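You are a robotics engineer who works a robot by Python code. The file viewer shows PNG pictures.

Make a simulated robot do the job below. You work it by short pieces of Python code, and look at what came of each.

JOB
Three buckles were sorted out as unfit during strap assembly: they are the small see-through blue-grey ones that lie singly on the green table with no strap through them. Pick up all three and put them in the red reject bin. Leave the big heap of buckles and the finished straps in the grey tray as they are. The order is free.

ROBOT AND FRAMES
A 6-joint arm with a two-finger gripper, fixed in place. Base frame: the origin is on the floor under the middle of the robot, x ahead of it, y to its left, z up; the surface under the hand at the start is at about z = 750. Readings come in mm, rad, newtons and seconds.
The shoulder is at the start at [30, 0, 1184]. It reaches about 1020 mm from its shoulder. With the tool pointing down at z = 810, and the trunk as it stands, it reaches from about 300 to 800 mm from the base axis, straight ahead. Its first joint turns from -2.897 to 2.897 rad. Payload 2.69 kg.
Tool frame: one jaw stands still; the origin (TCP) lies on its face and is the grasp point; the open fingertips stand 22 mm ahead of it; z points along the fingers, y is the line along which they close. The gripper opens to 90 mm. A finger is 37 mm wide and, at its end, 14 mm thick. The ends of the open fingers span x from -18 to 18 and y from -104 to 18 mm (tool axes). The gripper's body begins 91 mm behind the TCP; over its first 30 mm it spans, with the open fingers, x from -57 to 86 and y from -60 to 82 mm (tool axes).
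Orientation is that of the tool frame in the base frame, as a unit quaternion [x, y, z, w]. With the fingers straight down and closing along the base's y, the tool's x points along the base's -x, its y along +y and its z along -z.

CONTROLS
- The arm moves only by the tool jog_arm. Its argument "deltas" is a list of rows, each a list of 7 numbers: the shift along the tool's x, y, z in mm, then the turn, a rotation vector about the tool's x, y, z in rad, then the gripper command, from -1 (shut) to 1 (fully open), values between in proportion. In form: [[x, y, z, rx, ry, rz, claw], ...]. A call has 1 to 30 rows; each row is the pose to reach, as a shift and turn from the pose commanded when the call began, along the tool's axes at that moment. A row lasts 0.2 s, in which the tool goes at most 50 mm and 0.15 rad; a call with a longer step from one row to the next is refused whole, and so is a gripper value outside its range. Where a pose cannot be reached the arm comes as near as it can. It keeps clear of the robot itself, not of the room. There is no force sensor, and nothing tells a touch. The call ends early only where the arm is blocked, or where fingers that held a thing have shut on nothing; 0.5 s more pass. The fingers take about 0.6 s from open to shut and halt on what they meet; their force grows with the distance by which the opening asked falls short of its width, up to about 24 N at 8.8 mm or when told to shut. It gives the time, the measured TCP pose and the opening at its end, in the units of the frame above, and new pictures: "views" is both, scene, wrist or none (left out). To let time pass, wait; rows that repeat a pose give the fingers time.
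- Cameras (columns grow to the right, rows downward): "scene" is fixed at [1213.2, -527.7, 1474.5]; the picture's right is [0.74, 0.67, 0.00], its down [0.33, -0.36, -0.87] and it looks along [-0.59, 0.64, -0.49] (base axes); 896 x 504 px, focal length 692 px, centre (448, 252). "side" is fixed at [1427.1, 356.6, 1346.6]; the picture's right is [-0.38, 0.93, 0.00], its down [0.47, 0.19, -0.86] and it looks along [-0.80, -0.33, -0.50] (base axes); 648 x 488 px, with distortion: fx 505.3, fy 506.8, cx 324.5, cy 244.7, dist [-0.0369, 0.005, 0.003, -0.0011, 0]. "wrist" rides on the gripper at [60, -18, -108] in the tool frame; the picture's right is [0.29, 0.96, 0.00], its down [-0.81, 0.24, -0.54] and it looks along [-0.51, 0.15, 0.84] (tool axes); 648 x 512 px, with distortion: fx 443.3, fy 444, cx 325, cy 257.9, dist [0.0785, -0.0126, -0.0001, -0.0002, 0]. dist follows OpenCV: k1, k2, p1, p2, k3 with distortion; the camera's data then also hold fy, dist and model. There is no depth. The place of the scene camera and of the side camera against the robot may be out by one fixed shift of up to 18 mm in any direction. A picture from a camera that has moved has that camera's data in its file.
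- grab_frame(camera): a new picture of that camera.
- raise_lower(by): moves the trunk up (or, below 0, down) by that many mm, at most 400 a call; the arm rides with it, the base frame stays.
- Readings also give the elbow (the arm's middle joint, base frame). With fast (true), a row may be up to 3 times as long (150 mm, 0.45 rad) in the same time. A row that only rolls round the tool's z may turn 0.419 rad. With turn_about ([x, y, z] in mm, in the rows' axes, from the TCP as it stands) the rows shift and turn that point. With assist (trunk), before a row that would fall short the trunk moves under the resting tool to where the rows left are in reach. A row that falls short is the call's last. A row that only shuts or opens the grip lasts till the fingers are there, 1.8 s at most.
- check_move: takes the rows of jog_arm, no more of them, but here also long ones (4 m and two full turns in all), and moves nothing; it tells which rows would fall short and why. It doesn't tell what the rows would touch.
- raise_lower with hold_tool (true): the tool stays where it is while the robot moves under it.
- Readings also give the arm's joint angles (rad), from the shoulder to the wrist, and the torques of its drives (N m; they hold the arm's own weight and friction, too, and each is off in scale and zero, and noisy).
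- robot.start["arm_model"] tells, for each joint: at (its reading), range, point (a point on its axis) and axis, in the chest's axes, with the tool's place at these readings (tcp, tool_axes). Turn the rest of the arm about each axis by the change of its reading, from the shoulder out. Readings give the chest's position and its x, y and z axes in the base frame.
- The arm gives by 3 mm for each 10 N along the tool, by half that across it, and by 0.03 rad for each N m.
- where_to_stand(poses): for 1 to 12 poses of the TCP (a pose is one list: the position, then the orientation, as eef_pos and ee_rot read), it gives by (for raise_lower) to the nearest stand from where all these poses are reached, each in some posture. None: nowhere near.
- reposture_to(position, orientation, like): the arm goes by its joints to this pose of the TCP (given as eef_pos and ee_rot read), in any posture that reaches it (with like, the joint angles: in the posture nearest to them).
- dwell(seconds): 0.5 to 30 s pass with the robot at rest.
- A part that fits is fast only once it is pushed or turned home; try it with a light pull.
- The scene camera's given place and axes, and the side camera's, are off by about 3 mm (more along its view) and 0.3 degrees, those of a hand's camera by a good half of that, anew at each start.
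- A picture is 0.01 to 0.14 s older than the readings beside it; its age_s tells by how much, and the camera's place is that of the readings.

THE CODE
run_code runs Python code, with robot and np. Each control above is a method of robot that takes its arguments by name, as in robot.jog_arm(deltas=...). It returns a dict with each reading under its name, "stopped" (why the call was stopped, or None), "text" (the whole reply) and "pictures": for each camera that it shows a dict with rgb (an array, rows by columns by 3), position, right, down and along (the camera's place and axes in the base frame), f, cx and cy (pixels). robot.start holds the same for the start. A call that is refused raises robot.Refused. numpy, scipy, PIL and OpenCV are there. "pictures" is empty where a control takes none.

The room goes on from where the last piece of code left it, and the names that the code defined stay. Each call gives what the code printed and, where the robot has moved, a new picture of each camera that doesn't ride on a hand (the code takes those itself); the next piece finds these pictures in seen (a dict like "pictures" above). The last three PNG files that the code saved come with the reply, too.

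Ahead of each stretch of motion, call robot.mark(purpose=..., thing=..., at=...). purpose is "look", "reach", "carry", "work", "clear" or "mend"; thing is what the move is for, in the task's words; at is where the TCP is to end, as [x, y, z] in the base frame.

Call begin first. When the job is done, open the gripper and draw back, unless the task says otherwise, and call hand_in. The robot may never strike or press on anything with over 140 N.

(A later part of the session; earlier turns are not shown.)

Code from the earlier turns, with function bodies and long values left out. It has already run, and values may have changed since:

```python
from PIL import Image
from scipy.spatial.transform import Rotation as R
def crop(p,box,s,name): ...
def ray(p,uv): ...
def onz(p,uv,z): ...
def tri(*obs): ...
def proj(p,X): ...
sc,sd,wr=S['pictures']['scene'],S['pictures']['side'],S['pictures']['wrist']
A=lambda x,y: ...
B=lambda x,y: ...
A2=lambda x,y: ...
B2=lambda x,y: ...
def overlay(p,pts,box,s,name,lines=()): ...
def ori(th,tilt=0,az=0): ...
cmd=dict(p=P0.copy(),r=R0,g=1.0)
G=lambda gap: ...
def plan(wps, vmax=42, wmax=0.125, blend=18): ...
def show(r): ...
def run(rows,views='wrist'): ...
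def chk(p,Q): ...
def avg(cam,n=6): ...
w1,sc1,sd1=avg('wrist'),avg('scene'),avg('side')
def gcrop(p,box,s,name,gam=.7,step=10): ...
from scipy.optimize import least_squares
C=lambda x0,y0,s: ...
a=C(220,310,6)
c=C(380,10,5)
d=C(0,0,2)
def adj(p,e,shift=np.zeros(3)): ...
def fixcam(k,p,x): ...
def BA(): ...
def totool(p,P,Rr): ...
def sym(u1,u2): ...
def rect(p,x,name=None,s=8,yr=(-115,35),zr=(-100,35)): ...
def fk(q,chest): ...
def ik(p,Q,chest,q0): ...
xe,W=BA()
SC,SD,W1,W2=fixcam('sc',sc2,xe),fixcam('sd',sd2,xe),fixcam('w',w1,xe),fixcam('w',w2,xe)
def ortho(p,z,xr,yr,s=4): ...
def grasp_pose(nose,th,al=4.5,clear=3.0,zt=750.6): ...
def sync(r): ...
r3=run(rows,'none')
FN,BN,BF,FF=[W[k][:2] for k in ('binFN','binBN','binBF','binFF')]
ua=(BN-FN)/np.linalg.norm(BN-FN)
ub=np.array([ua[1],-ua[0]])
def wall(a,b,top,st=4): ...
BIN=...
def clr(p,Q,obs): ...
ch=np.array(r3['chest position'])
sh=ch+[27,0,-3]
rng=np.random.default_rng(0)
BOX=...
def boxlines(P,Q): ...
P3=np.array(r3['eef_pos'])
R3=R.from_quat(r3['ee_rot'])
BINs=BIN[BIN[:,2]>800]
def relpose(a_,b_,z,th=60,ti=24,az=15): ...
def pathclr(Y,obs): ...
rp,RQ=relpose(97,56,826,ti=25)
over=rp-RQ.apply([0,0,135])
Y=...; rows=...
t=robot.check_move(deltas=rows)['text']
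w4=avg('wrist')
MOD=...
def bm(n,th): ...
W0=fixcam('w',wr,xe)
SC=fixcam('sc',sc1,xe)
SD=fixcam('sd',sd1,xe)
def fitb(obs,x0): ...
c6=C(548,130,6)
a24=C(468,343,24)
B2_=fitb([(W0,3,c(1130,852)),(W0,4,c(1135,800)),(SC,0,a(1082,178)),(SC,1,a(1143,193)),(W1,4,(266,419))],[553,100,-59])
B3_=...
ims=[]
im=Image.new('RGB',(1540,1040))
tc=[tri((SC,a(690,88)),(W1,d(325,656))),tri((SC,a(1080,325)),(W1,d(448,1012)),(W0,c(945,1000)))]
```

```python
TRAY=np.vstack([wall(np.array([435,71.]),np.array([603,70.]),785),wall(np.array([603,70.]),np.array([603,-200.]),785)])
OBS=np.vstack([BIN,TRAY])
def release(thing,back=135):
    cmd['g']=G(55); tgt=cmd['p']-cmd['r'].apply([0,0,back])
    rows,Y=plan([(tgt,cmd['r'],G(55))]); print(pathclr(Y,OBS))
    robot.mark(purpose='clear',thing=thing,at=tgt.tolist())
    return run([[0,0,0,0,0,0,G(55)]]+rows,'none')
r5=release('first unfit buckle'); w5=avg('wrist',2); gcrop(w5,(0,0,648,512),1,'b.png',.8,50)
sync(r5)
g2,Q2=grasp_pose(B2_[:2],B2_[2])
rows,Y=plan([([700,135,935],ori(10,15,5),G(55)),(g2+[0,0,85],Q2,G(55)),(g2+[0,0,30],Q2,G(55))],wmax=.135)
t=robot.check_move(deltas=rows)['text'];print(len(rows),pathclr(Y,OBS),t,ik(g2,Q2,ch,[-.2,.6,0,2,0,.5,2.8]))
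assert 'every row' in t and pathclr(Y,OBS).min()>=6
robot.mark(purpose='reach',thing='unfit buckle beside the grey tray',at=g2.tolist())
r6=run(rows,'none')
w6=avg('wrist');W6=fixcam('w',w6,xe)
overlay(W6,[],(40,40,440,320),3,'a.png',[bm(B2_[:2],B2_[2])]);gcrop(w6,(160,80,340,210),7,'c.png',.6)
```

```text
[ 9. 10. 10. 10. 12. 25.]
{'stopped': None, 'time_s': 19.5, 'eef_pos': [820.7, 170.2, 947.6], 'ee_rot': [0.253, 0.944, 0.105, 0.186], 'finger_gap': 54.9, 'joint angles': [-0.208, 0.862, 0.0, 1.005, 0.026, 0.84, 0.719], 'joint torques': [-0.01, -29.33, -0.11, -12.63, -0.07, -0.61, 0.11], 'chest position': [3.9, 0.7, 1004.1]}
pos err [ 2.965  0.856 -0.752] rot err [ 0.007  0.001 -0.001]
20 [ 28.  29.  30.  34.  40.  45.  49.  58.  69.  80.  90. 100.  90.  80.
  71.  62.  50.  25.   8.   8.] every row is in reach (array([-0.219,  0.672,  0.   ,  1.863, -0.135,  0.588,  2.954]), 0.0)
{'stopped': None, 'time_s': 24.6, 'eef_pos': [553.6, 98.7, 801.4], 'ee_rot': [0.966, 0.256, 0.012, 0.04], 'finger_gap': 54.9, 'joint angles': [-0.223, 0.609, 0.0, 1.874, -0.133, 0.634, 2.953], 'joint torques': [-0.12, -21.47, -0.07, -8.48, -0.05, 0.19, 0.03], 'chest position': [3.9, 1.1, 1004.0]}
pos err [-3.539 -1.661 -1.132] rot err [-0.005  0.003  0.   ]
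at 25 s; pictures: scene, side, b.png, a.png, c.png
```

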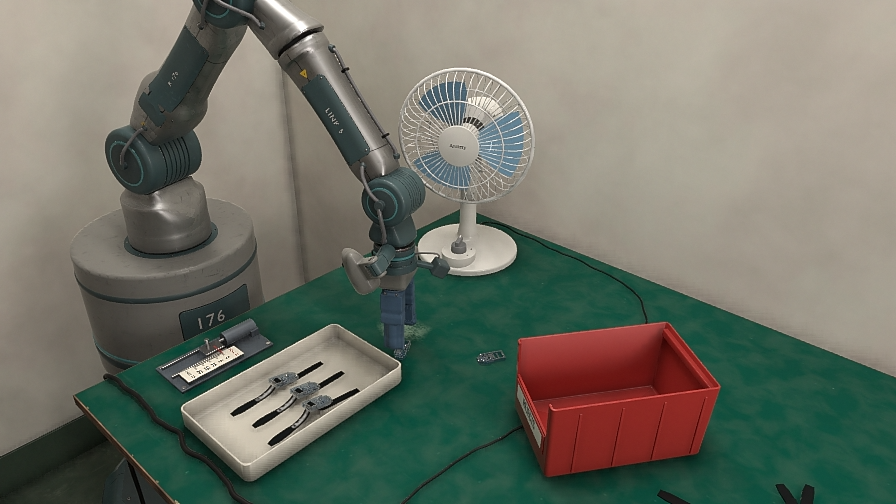

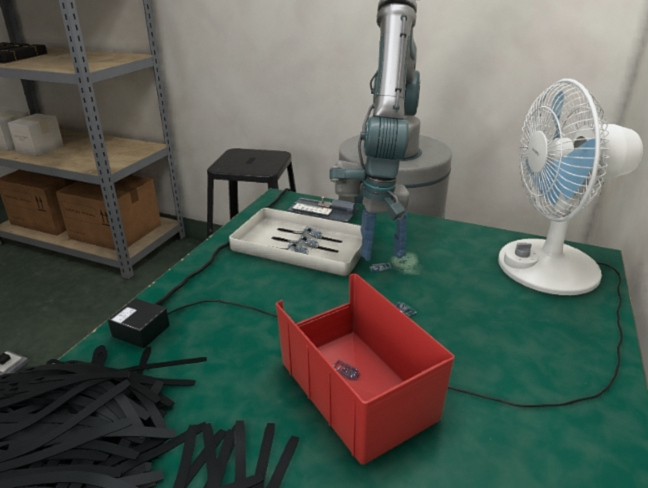

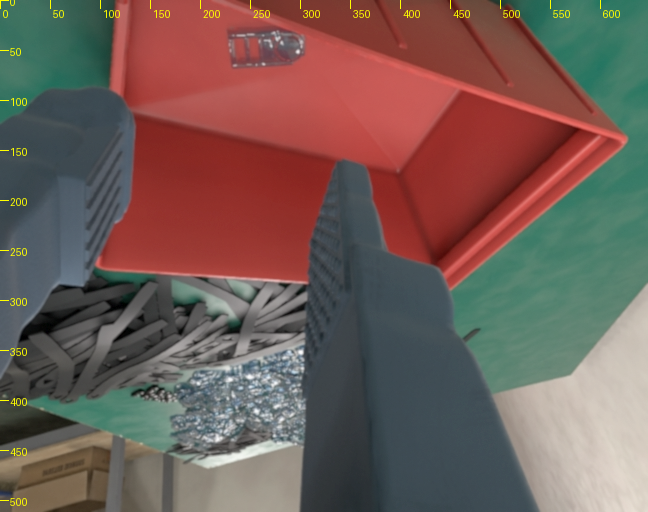

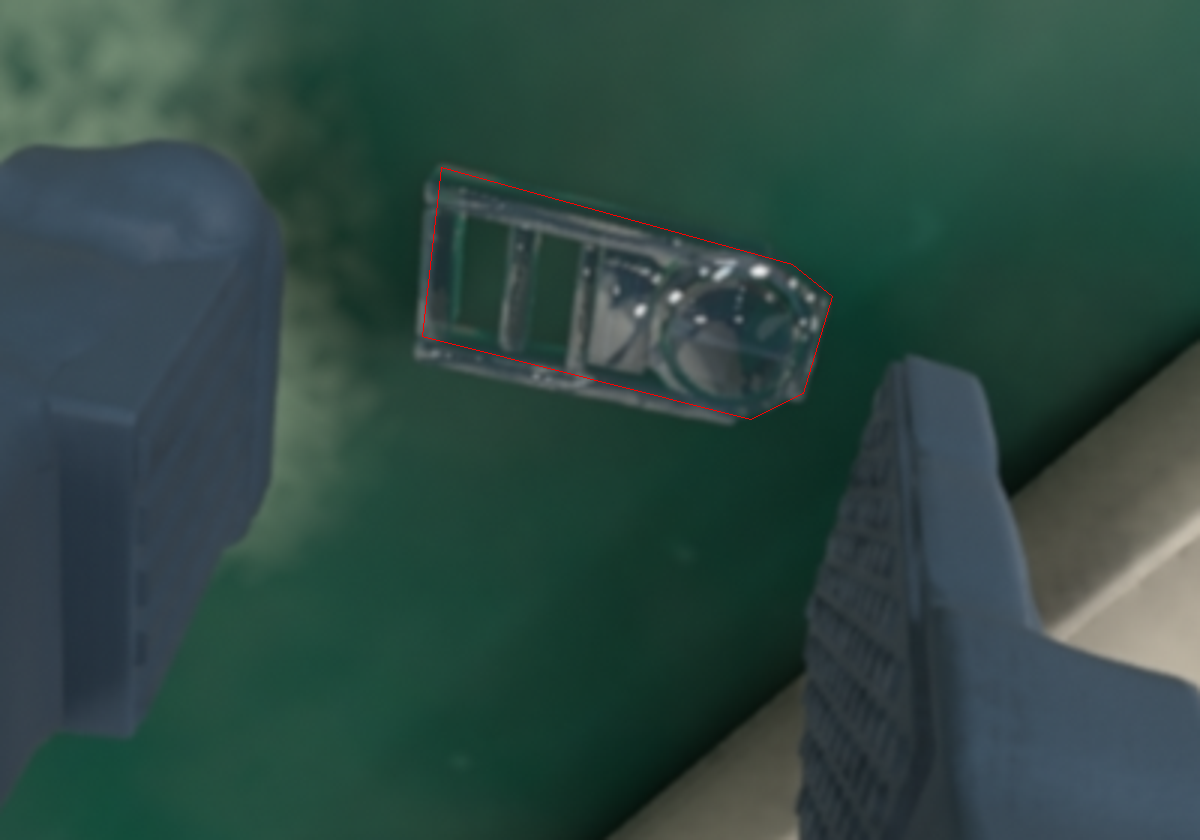

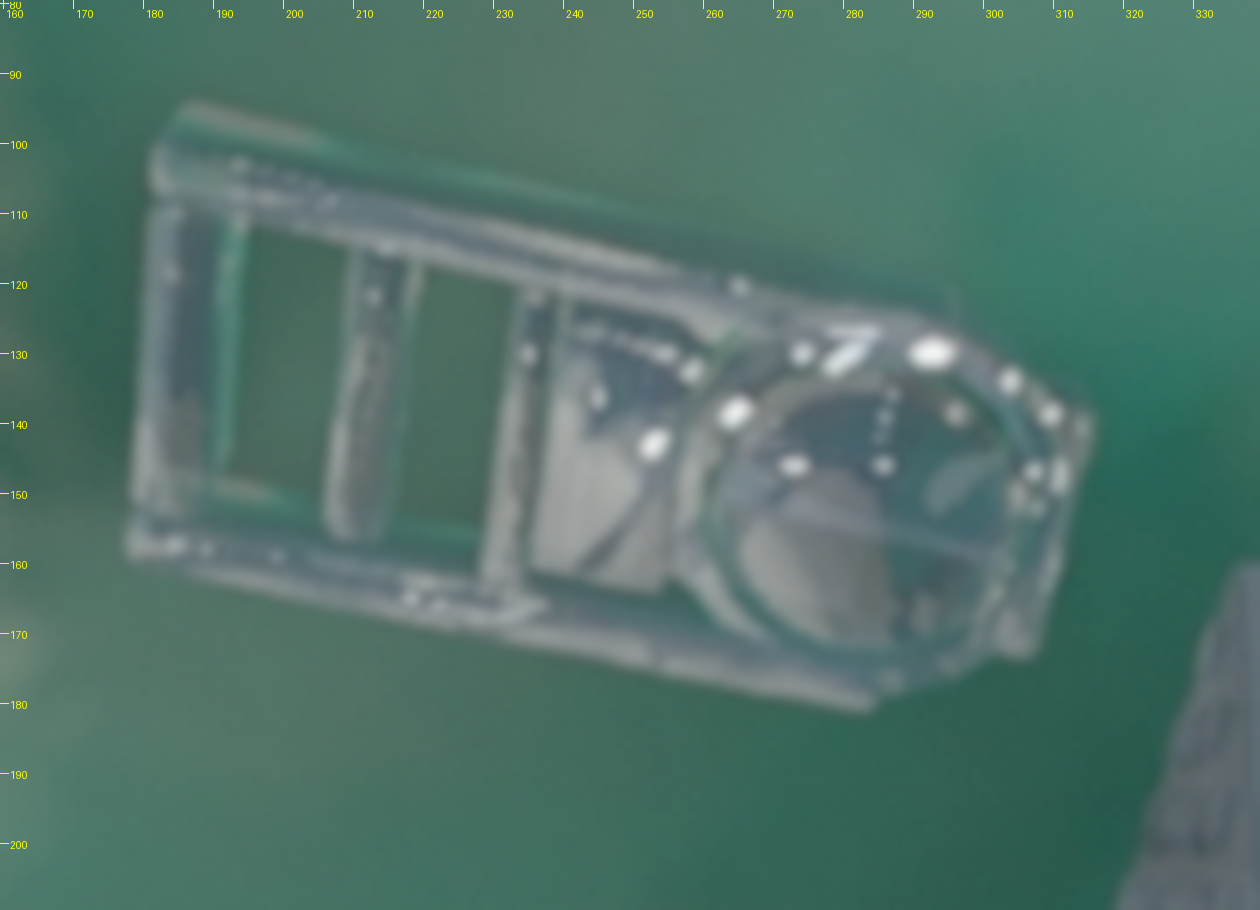

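```python
f7=C(160,80,7)
B2_=fitb([(W6,0,f7(128,553)),(W6,1,f7(155,148)),(W6,3,f7(1094,418)),(W6,4,f7(1034,657))],B2_)
sync(r6)
g2,Q2=grasp_pose(B2_[:2],B2_[2],zt=750.5)
rows,Y=plan([(g2+[0,0,13],Q2,G(55)),(g2,Q2,G(55))],vmax=14,blend=3)
print(pathclr(Y,OBS)); assert 'every row' in robot.check_move(deltas=rows)['text']
rows+= [rows[-1][:6]+[G(45)],rows[-1][:6]+[G(35)]]
robot.mark(purpose='reach',thing='unfit buckle beside the grey tray',at=g2.tolist())
r7=run(rows,'none')
gcrop(avg('wrist'),(60,80,420,320),3,'a.png',.6,20)
```

```text
[555.624 101.637 -58.239] 1.6201169701648723
[6. 7. 7. 8. 7.]
{'stopped': None, 'time_s': 26.6, 'eef_pos': [557.7, 103.1, 779.3], 'ee_rot': [0.962, 0.273, 0.007, 0.032], 'finger_gap': 35.7, 'joint angles': [-0.218, 0.665, 0.0, 1.859, -0.112, 0.602, 2.899], 'joint torques': [0.75, -17.5, 0.03, -6.99, -0.27, -0.55, 0.16], 'chest position': [3.3, 0.2, 1004.4]}
pos err [1.405 2.546 6.868] rot err [ 0.013 -0.004  0.001]
at 27 s; pictures: scene, side, a.png
```

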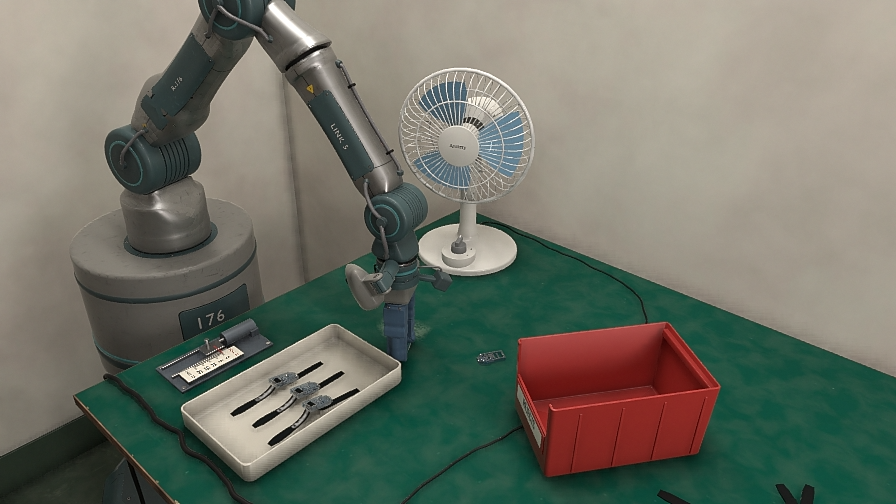

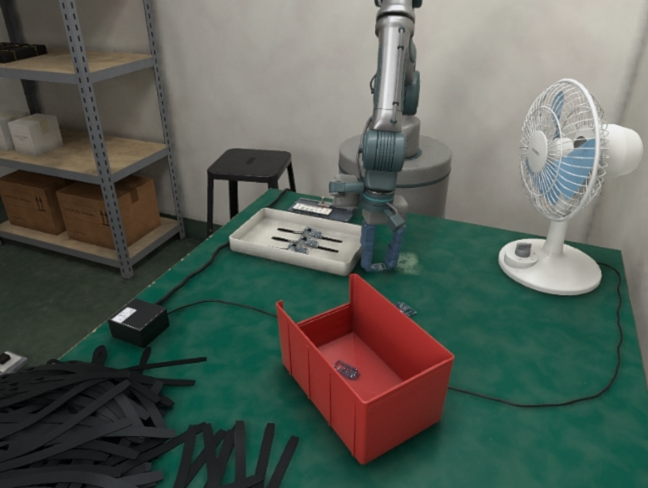

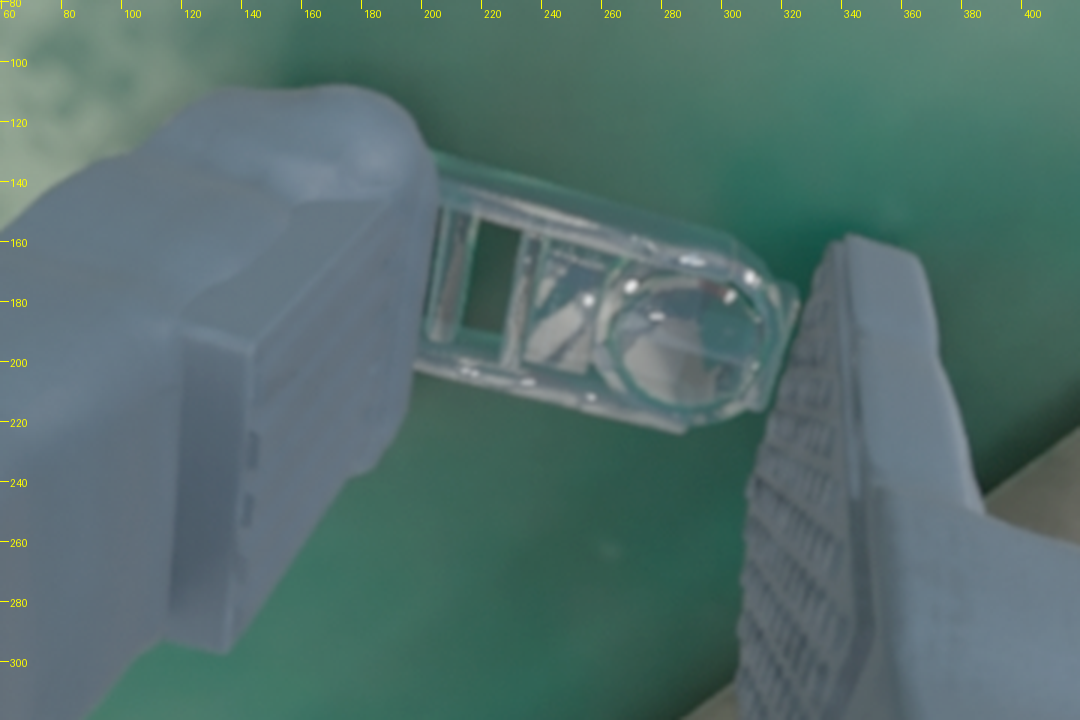

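```python
q=np.array(r7['joint angles']);p0_,Q0_=fk(q,ch);J=[]
idx=[0,1,3,4,5,6]
for i in idx:
    dq=q.copy();dq[i]+=1e-4;p_,Q_=fk(dq,ch);J.append(np.r_[(p_-p0_)/1e-4/1000,(Q_*Q0_.inv()).as_rotvec()/1e-4])
J=np.array(J);dt=np.array([.87,4.6,1.1,-.22,-.74,.13])
for n,c_ in dict(mov=[0,-43,17],fix=[0,0,22],tray=[-16,16,-6]).items():
    rr=Q0_.apply(c_)/1000; M=J[:,:3]+np.cross(J[:,3:],rr); F=np.linalg.lstsq(-M,dt,rcond=None)[0]; print(n,F,Q0_.inv().apply(F),-M@F-dt)
w7=avg('wrist');W7=fixcam('w',w7,xe);P7=np.array(r7['eef_pos']);R7=R.from_quat(r7['ee_rot'])
print(R7.inv().apply(bm(B2_[:2],B2_[2])-P7))
overlay(W7,[],(0,0,648,512),2,'a.png',[bm(B2_[:2],B2_[2]),np.linspace([470,71,785],[595,70,785],20)])
sc7,sd7=avg('scene'),avg('side')
gcrop(sd7,(335,225,425,290),12,'b.png')
Image.fromarray(np.clip(np.abs(sc7['rgb'].astype(int)-sc1['rgb'])*4,0,255).astype('u1')[290:490,160:740]).resize((1160,400)).save('c.png')
```

```text
mov [-2.774  0.905 10.047] [ -1.919  -1.559 -10.166] [-0.036  0.02  -0.049 -0.105  0.064 -0.047]
fix [-3.038  1.082  9.91 ] [ -2.05   -1.857 -10.047] [ 0.003  0.03  -0.065  0.027  0.106 -0.13 ]
tray [-2.977  1.25   9.893] [ -1.91   -1.969 -10.039] [ 0.016  0.019 -0.043  0.088  0.083 -0.192]
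[[-12.214 -46.117  18.175]
 [  7.185 -46.139  18.096]
 [  7.442  -7.236  20.842]
 [  3.965  -1.48   24.841]
 [ -8.835  -1.465  24.893]
 [-12.358  -7.213  20.923]
 [-12.214 -46.117  18.175]]
at 27 s; pictures: a.png, b.png, c.png
```

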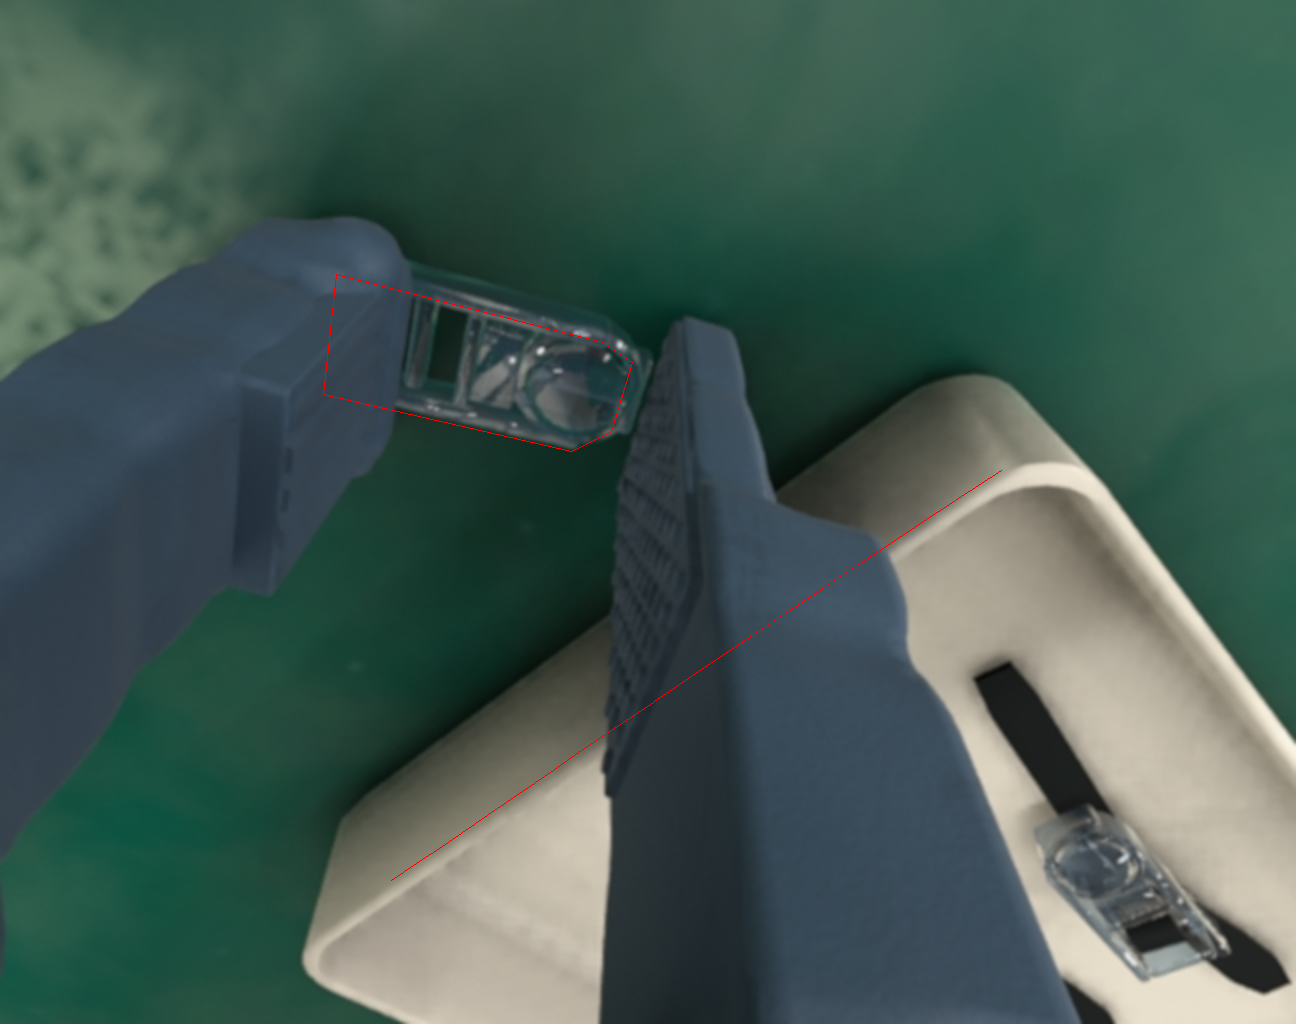

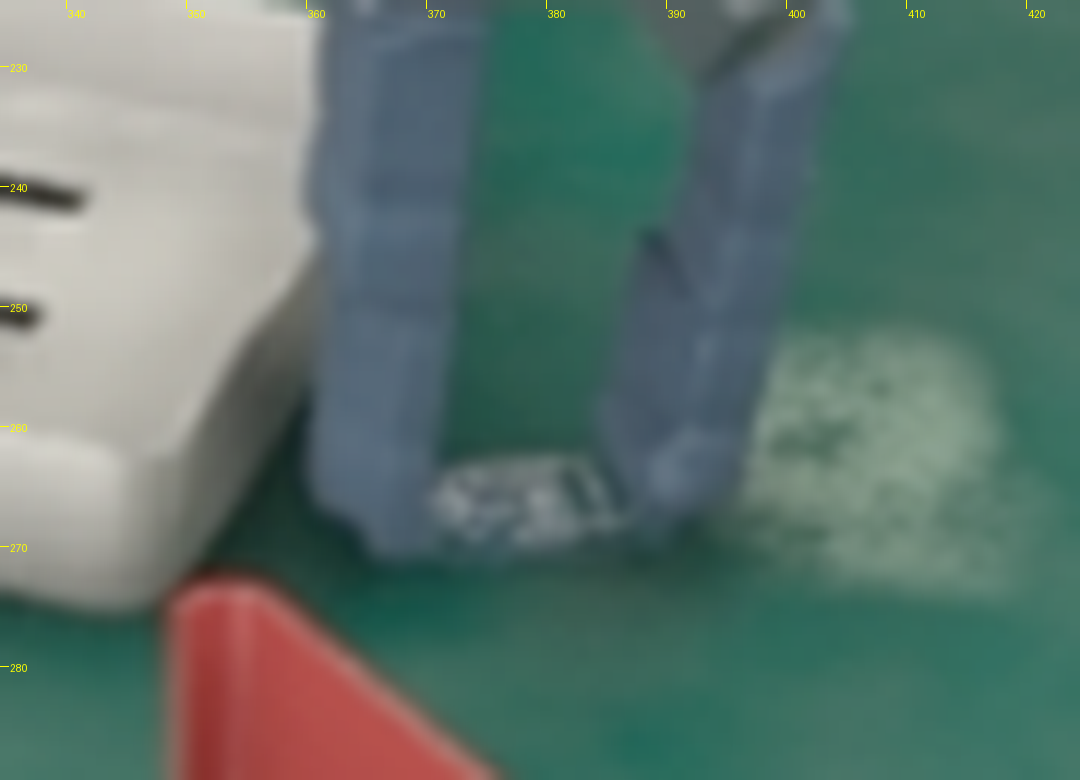

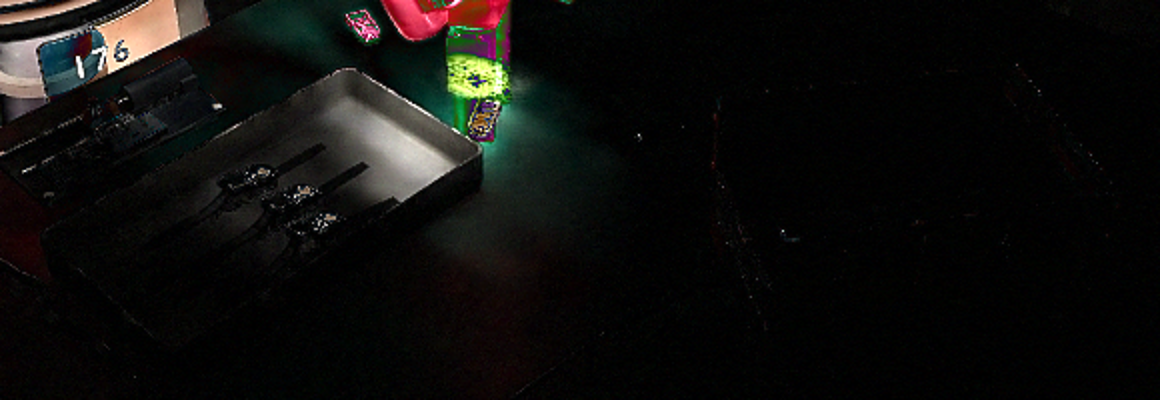

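```python
f3=C(60,80,3)
B2_=fitb([(W7,3,f3(800,288)),(W7,4,f3(762,412))],B2_); B2_[2]=-58.5
g2,Q2=grasp_pose(B2_[:2],B2_[2],al=5.5,clear=3.5,zt=749.9)
def row(p,Q,g): return list(cmd['r'].inv().apply(np.array(p)-cmd['p']))+list((cmd['r'].inv()*Q).as_rotvec())+[g]
rows=[row(cmd['p']+[0,0,10],cmd['r'],G(35)),row(g2+[0,0,15],Q2,G(45)),row(g2+[0,0,16],Q2,G(55))]
assert 'every row' in robot.check_move(deltas=rows)['text']
robot.mark(purpose='mend',thing='unfit buckle beside the grey tray',at=g2.tolist())
r8=run(rows,'none')
w8=avg('wrist');W8=fixcam('w',w8,xe)
overlay(W8,[],(150,90,340,230),7,'a.png',[bm(B2_[:2],B2_[2])])
```

```text
[558.355 100.075 -58.205] 3.6061540608570226
{'stopped': None, 'time_s': 27.5, 'eef_pos': [562.6, 100.7, 789.2], 'ee_rot': [0.961, 0.274, 0.013, 0.048], 'finger_gap': 55.3, 'joint angles': [-0.227, 0.642, 0.0, 1.861, -0.164, 0.611, 2.946], 'joint torques': [-0.16, -22.8, 0.2, -7.68, -0.17, -0.01, 0.1], 'chest position': [3.7, -0.2, 1003.4]}
pos err [3.518 1.811 1.401] rot err [-0.003 -0.001 -0.006]
at 28 s; pictures: scene, side, a.png
```

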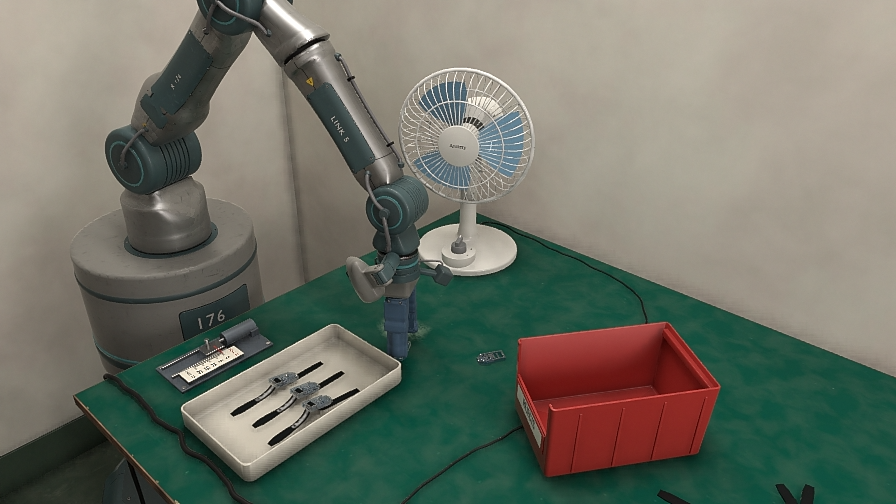

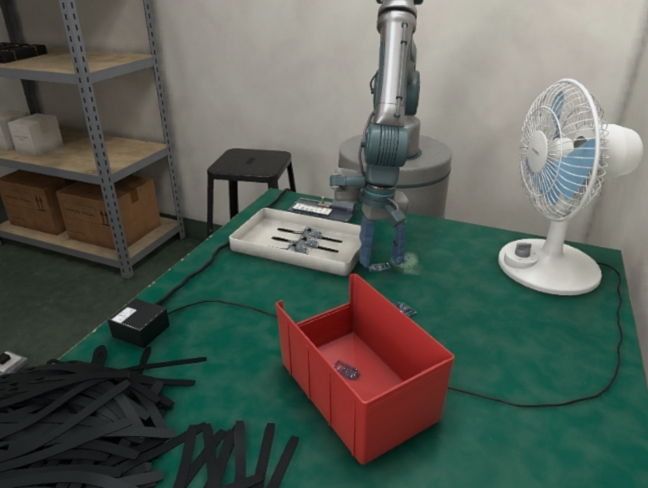

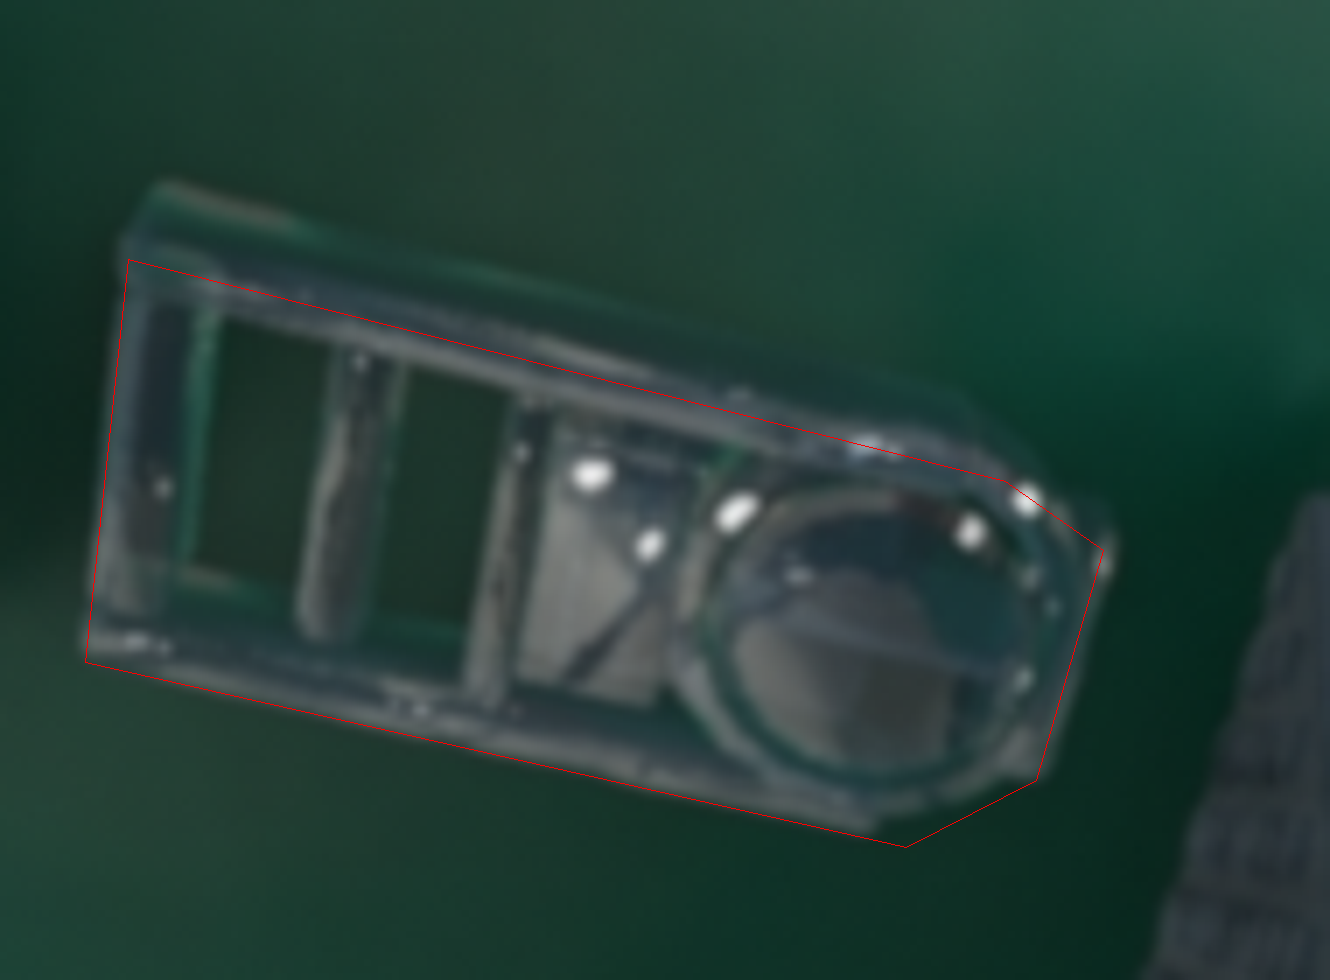

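```python
sync(r8)
g2,Q2=grasp_pose((559,100),-58.5,al=5.5,clear=3.2,zt=749.6)
rows,Y=plan([(g2,Q2,G(55))],vmax=14);print(g2,pathclr(Y,OBS))
robot.mark(purpose='mend',thing='unfit buckle beside the grey tray',at=g2.tolist())
r9=run(rows,'none')
w9=avg('wrist');gcrop(w9,(60,80,420,320),3,'a.png',.6,20);gcrop(avg('side'),(335,225,425,290),12,'b.png')
```

```text
[559.57   99.069 771.499] [7. 7. 6. 6.]
{'stopped': None, 'time_s': 28.6, 'eef_pos': [558.8, 97.1, 772.1], 'ee_rot': [0.961, 0.273, 0.013, 0.046], 'finger_gap': 54.8, 'joint angles': [-0.223, 0.668, 0.0, 1.873, -0.171, 0.572, 2.955], 'joint torques': [-1.0, -20.83, -0.05, -6.37, 0.02, 0.09, 0.06], 'chest position': [3.6, -0.3, 1003.4]}
pos err [-0.77  -1.969  0.601] rot err [ 0.     0.    -0.004]
at 29 s; pictures: scene, side, a.png, b.png
```

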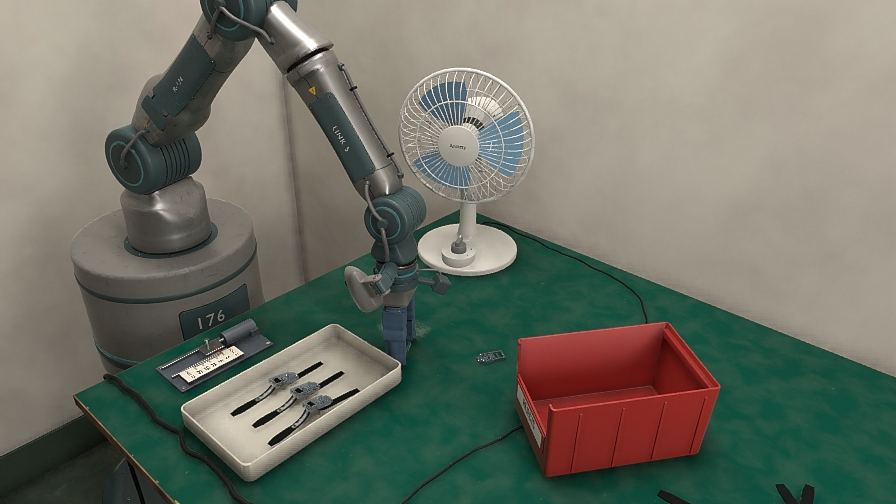

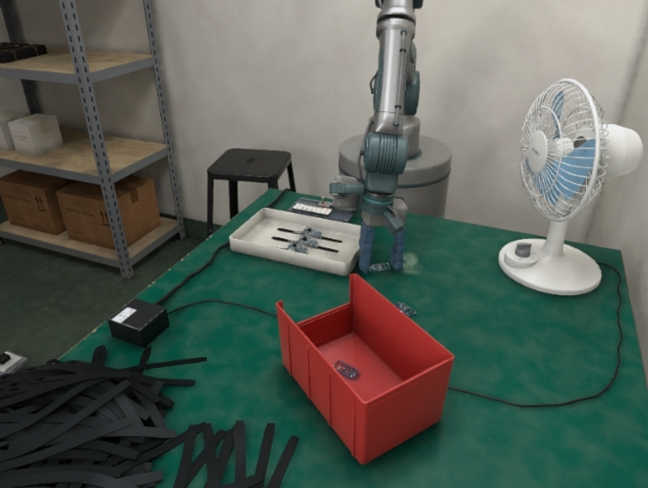

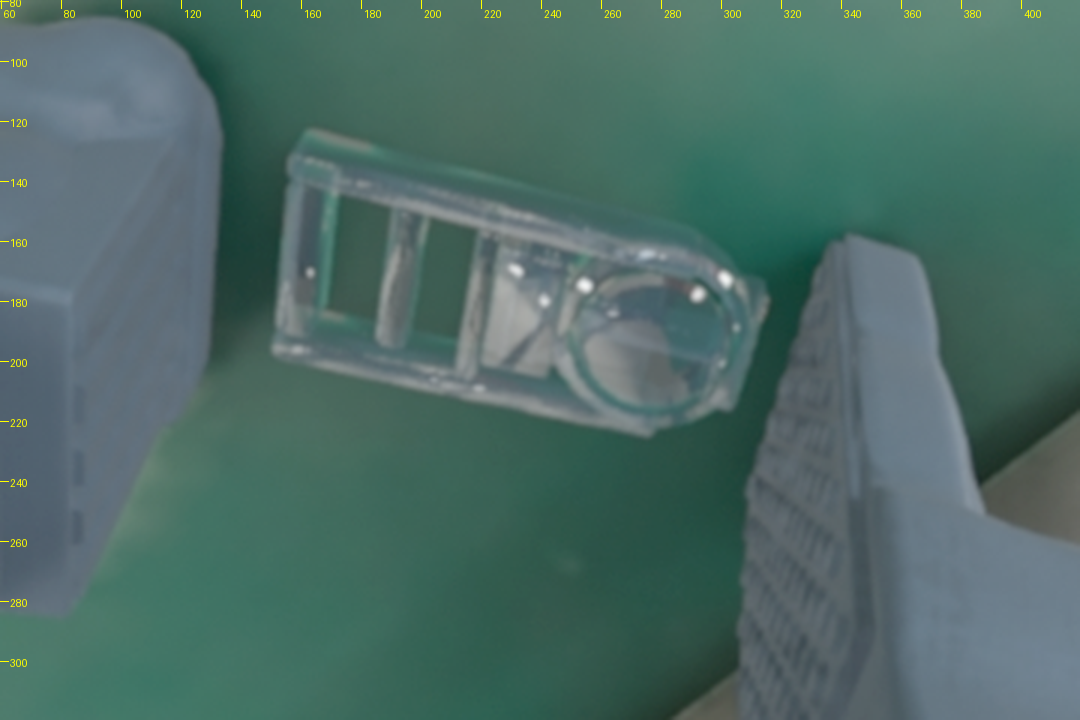

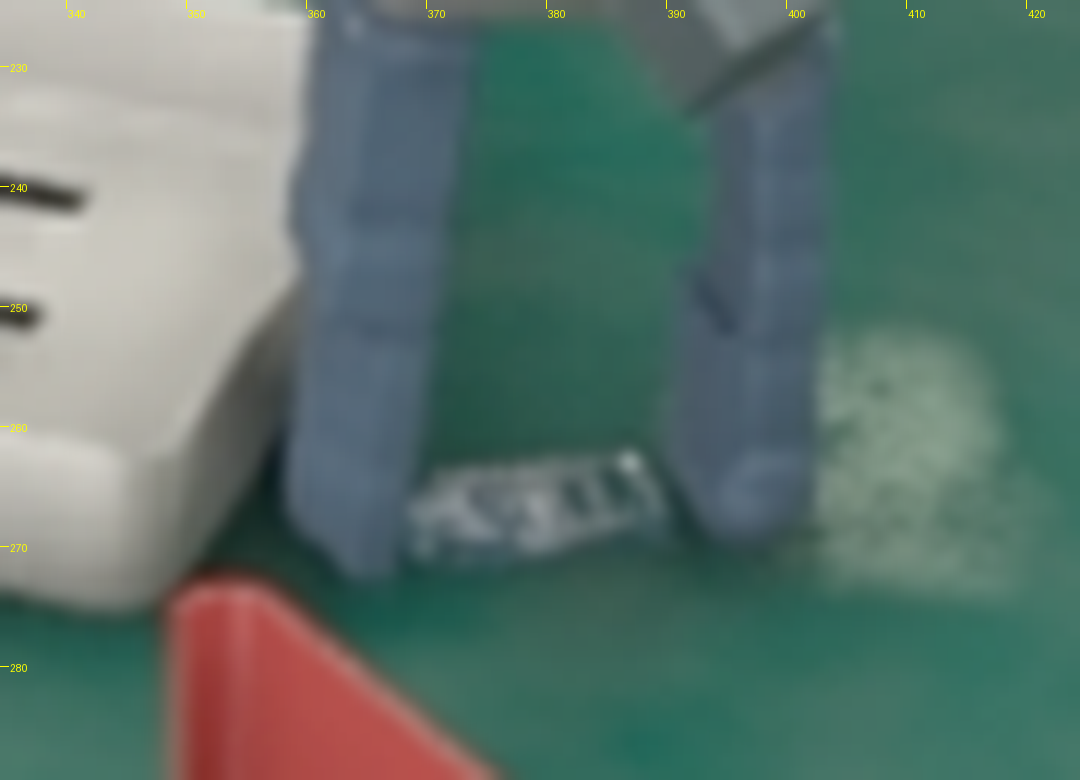

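```python
rows=[row(cmd['p']+[0,0,-1],cmd['r'],G(46)),row(cmd['p']+[0,0,-1],cmd['r'],G(38))]
r10=run(rows,'none')
gcrop(avg('wrist'),(60,80,420,320),3,'a.png',.6,20)
```

```text
{'stopped': None, 'time_s': 29.6, 'eef_pos': [558.3, 98.2, 772.9], 'ee_rot': [0.961, 0.271, 0.013, 0.044], 'finger_gap': 44.9, 'joint angles': [-0.223, 0.67, 0.0, 1.871, -0.161, 0.576, 2.951], 'joint torques': [1.16, -20.33, -0.33, -7.99, -0.32, -0.33, 0.08], 'chest position': [2.2, 0.8, 1005.2]}
pos err [-1.27  -0.869  2.401] rot err [0.004 0.001 0.   ]
at 30 s; pictures: scene, side, a.png
```

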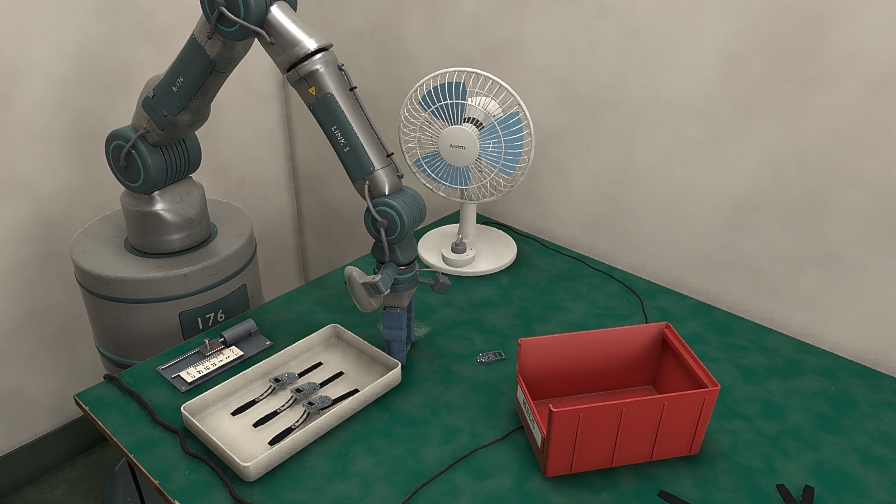

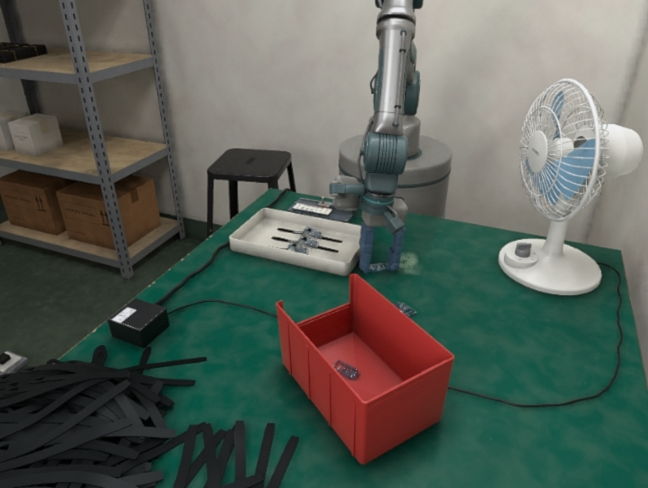

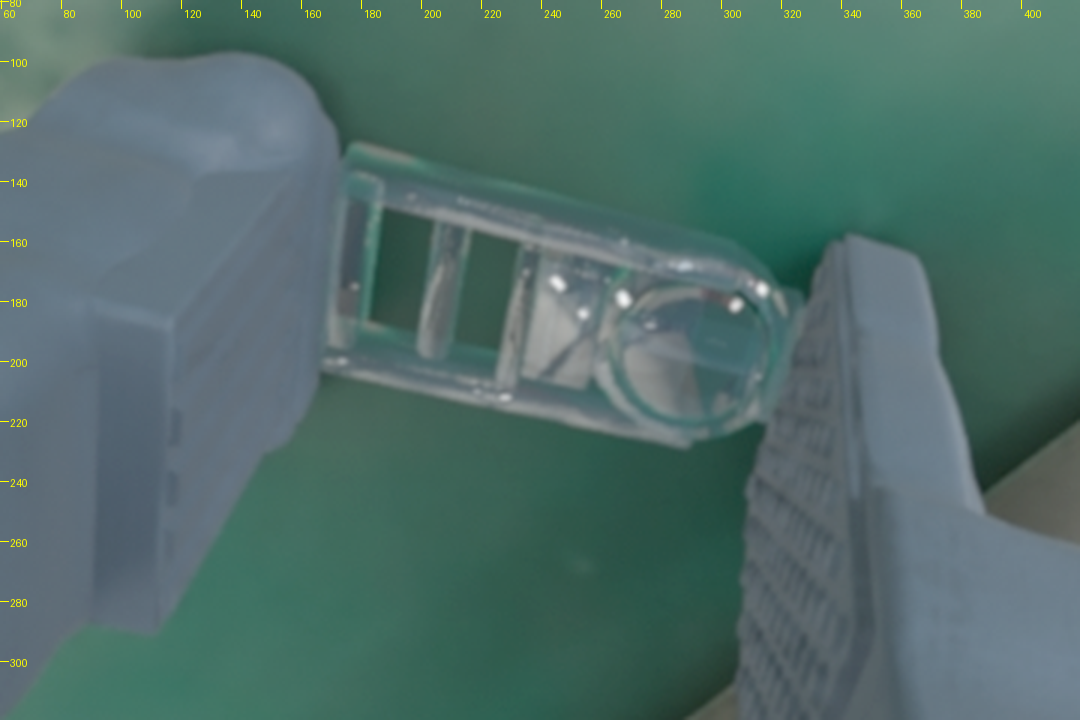

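```python
rp,RQ=relpose(112,56,827,th=65,ti=26)
over=rp-RQ.apply([0,0,140])
rows,Y=plan([(cmd['p']+[0,3,85],cmd['r'],G(38)),([690,140,945],ori(15,17,5),G(38)),(over,RQ,G(38)),(rp,RQ,G(38))],blend=20,wmax=.135)
print(rp,len(rows),pathclr(Y,OBS)); t=robot.check_move(deltas=rows)['text'];print(t)
print(ik(rp,RQ,ch,[-.2,1.3,0,.5,0,1,.8]))
assert 'every row' in t and pathclr(Y,BIN).min()>=8
robot.mark(purpose='carry',thing='second unfit buckle to the red reject bin',at=rp.tolist())
r11=run(rows,'none')
gcrop(avg('wrist',2),(0,0,648,512),1,'a.png',.8,50)
for th in (110,130,150,170,190,210,235):
    best=[]
    for i in range(700):
        a_,b_,ti,az=rng.uniform(55,120),rng.uniform(40,100),rng.uniform(10,30),rng.uniform(-10,55)
        Q=ori(th,ti,az);xy=FN+a_*ua+b_*ub
        dd=np.linalg.norm(np.r_[xy,820]+Q.apply([0,0,-238])-sh)
        if not 755<dd<770: continue
        if clr(np.r_[xy,845],Q,BINs)<10: continue
        lo,hi=780,845
        for k in range(6):
            z=(lo+hi)/2
            if clr(np.r_[xy,z],Q,BINs)>10: hi=z
            else: lo=z
        best.append((hi+Q.apply([0,-22,20])[2],a_,b_,th,ti,az,*xy,hi))
    best.sort();print(np.array(best[:2]).round(0))
```

```text
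[881.639 196.262 827.   ] 24 [  6.   7.  19.  49.  63.  74.  84.  94. 104.  99.  91.  82.  71.  60.
  55.  47.  39.  35.  27.  14.  17.  17.  18.  11.]
every row is in reach
(array([-0.22 ,  1.236,  0.   ,  0.591,  0.024,  0.861,  0.645]), 0.0)
{'stopped': None, 'time_s': 35.0, 'eef_pos': [880.6, 194.5, 827.9], 'ee_rot': [0.21, 0.952, 0.104, 0.199], 'finger_gap': 44.9, 'joint angles': [-0.22, 1.206, 0.0, 0.648, 0.026, 0.829, 0.642], 'joint torques': [-0.86, -32.47, -0.24, -12.49, -0.06, -0.59, 0.06], 'chest position': [3.6, 1.0, 1003.3]}
pos err [-1.039 -1.762  0.9  ] rot err [-0.     0.002 -0.002]
[[801.  79.  51. 110.  21.  30. 859. 173. 821.]
 [803.  78.  55. 110.  23.  26. 861. 170. 823.]]
[[779.  60.  51. 130.  21.  48. 847. 157. 798.]
 [782.  60.  44. 130.  19.  39. 841. 161. 800.]]
[[786.  60.  51. 150.  19.  39. 847. 157. 802.]
 [790.  71.  52. 150.  21.  32. 855. 165. 805.]]
[[792.  61.  55. 170.  25.  51. 851. 155. 805.]
 [792.  66.  49. 170.  19.  40. 849. 163. 806.]]
[[793.  56.  52. 190.  22.  52. 845. 153. 805.]
 [794.  68.  45. 190.  20.  45. 846. 167. 806.]]
[[794.  60.  45. 210.  21.  51. 842. 160. 805.]
 [798.  62.  48. 210.  22.  41. 846. 160. 808.]]
[[798.  65.  44. 235.  17.  19. 845. 165. 811.]
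 [798.  58.  52. 235.  18.  -1. 846. 155. 814.]]
at 35 s; pictures: scene, side, a.png
```

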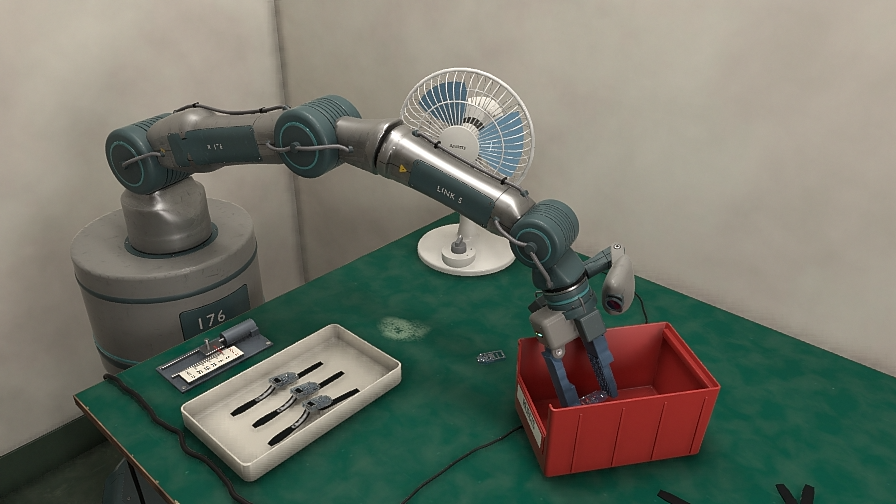

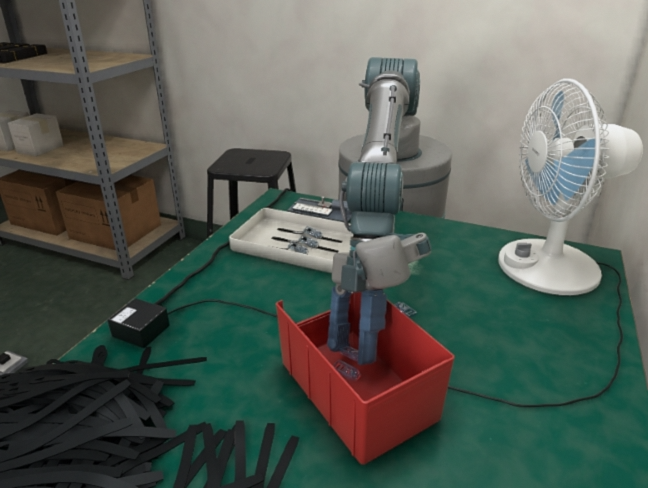

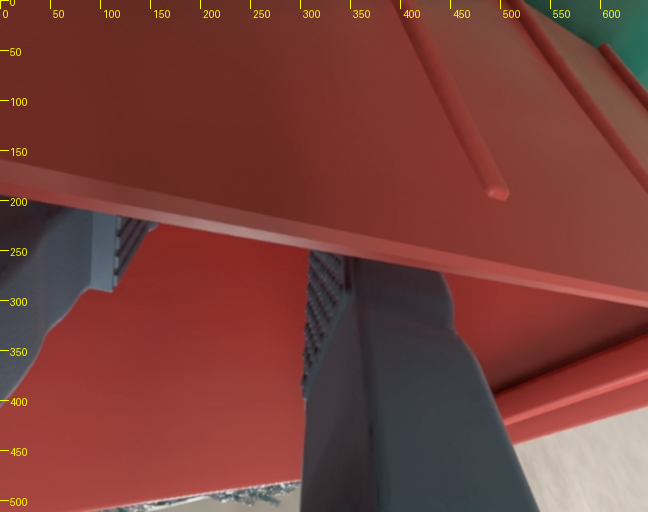

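```python
r12=release('second unfit buckle',140); gcrop(avg('wrist',2),(0,0,648,512),1,'b.png',.8,50)
g3,Q3=grasp_pose(B3_[:2],B3_[2],al=5.5,clear=3.2,zt=749.6)
print((cmd['r'].inv()*Q3).as_rotvec())
assert (cmd['r'].inv()*Q3).as_rotvec()[2]<0
rows,Y=plan([([715,190,950],ori(150,13,15),G(55)),(g3+[0,0,85],Q3,G(55)),(g3+[0,0,24],Q3,G(55))],wmax=.14)
t=robot.check_move(deltas=rows)['text'];print(len(rows),pathclr(Y,OBS),t,ik(g3,Q3,ch,[-.2,.8,0,1.6,0,.6,-2.4]))
assert 'every row' in t and pathclr(Y,OBS).min()>=15
robot.mark(purpose='reach',thing='unfit buckle beside the red reject bin',at=g3.tolist())
r13=run(rows,'none')
w13=avg('wrist');W13=fixcam('w',w13,xe)
overlay(W13,[],(150,80,340,220),7,'a.png',[bm(B3_[:2],B3_[2])])
```

```text
[15. 18. 17. 17. 18. 28.]
{'stopped': None, 'time_s': 37.9, 'eef_pos': [822.0, 181.1, 953.1], 'ee_rot': [0.211, 0.951, 0.103, 0.199], 'finger_gap': 54.7, 'joint angles': [-0.22, 0.857, 0.0, 1.004, 0.023, 0.826, 0.644], 'joint torques': [-0.1, -29.34, -0.01, -12.64, -0.01, -0.6, 0.05], 'chest position': [3.1, 0.9, 1003.3]}
pos err [-0.358  0.723  0.269] rot err [0.002 0.001 0.   ]
[-0.515  0.61  -2.964]
27 [32. 34. 37. 40. 43. 46. 47. 49. 51. 53. 55. 58. 55. 48. 40. 33. 30. 31.
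 36. 47. 59. 72. 85. 75. 52. 39. 36.] every row is in reach (array([-0.307,  0.94 ,  0.   ,  1.299, -0.078,  0.975, -2.261]), 0.0)
{'stopped': None, 'time_s': 43.7, 'eef_pos': [655.9, 183.1, 797.2], 'ee_rot': [0.964, -0.26, -0.014, 0.048], 'finger_gap': 54.7, 'joint angles': [-0.309, 0.895, 0.0, 1.312, -0.079, 1.007, -2.26], 'joint torques': [0.27, -27.3, -0.24, -10.16, -0.08, 0.13, -0.01], 'chest position': [3.5, 0.1, 1003.0]}
pos err [-1.514 -1.427  1.701] rot err [-0.004 -0.002 -0.   ]
at 44 s; pictures: scene, side, b.png, a.png
```

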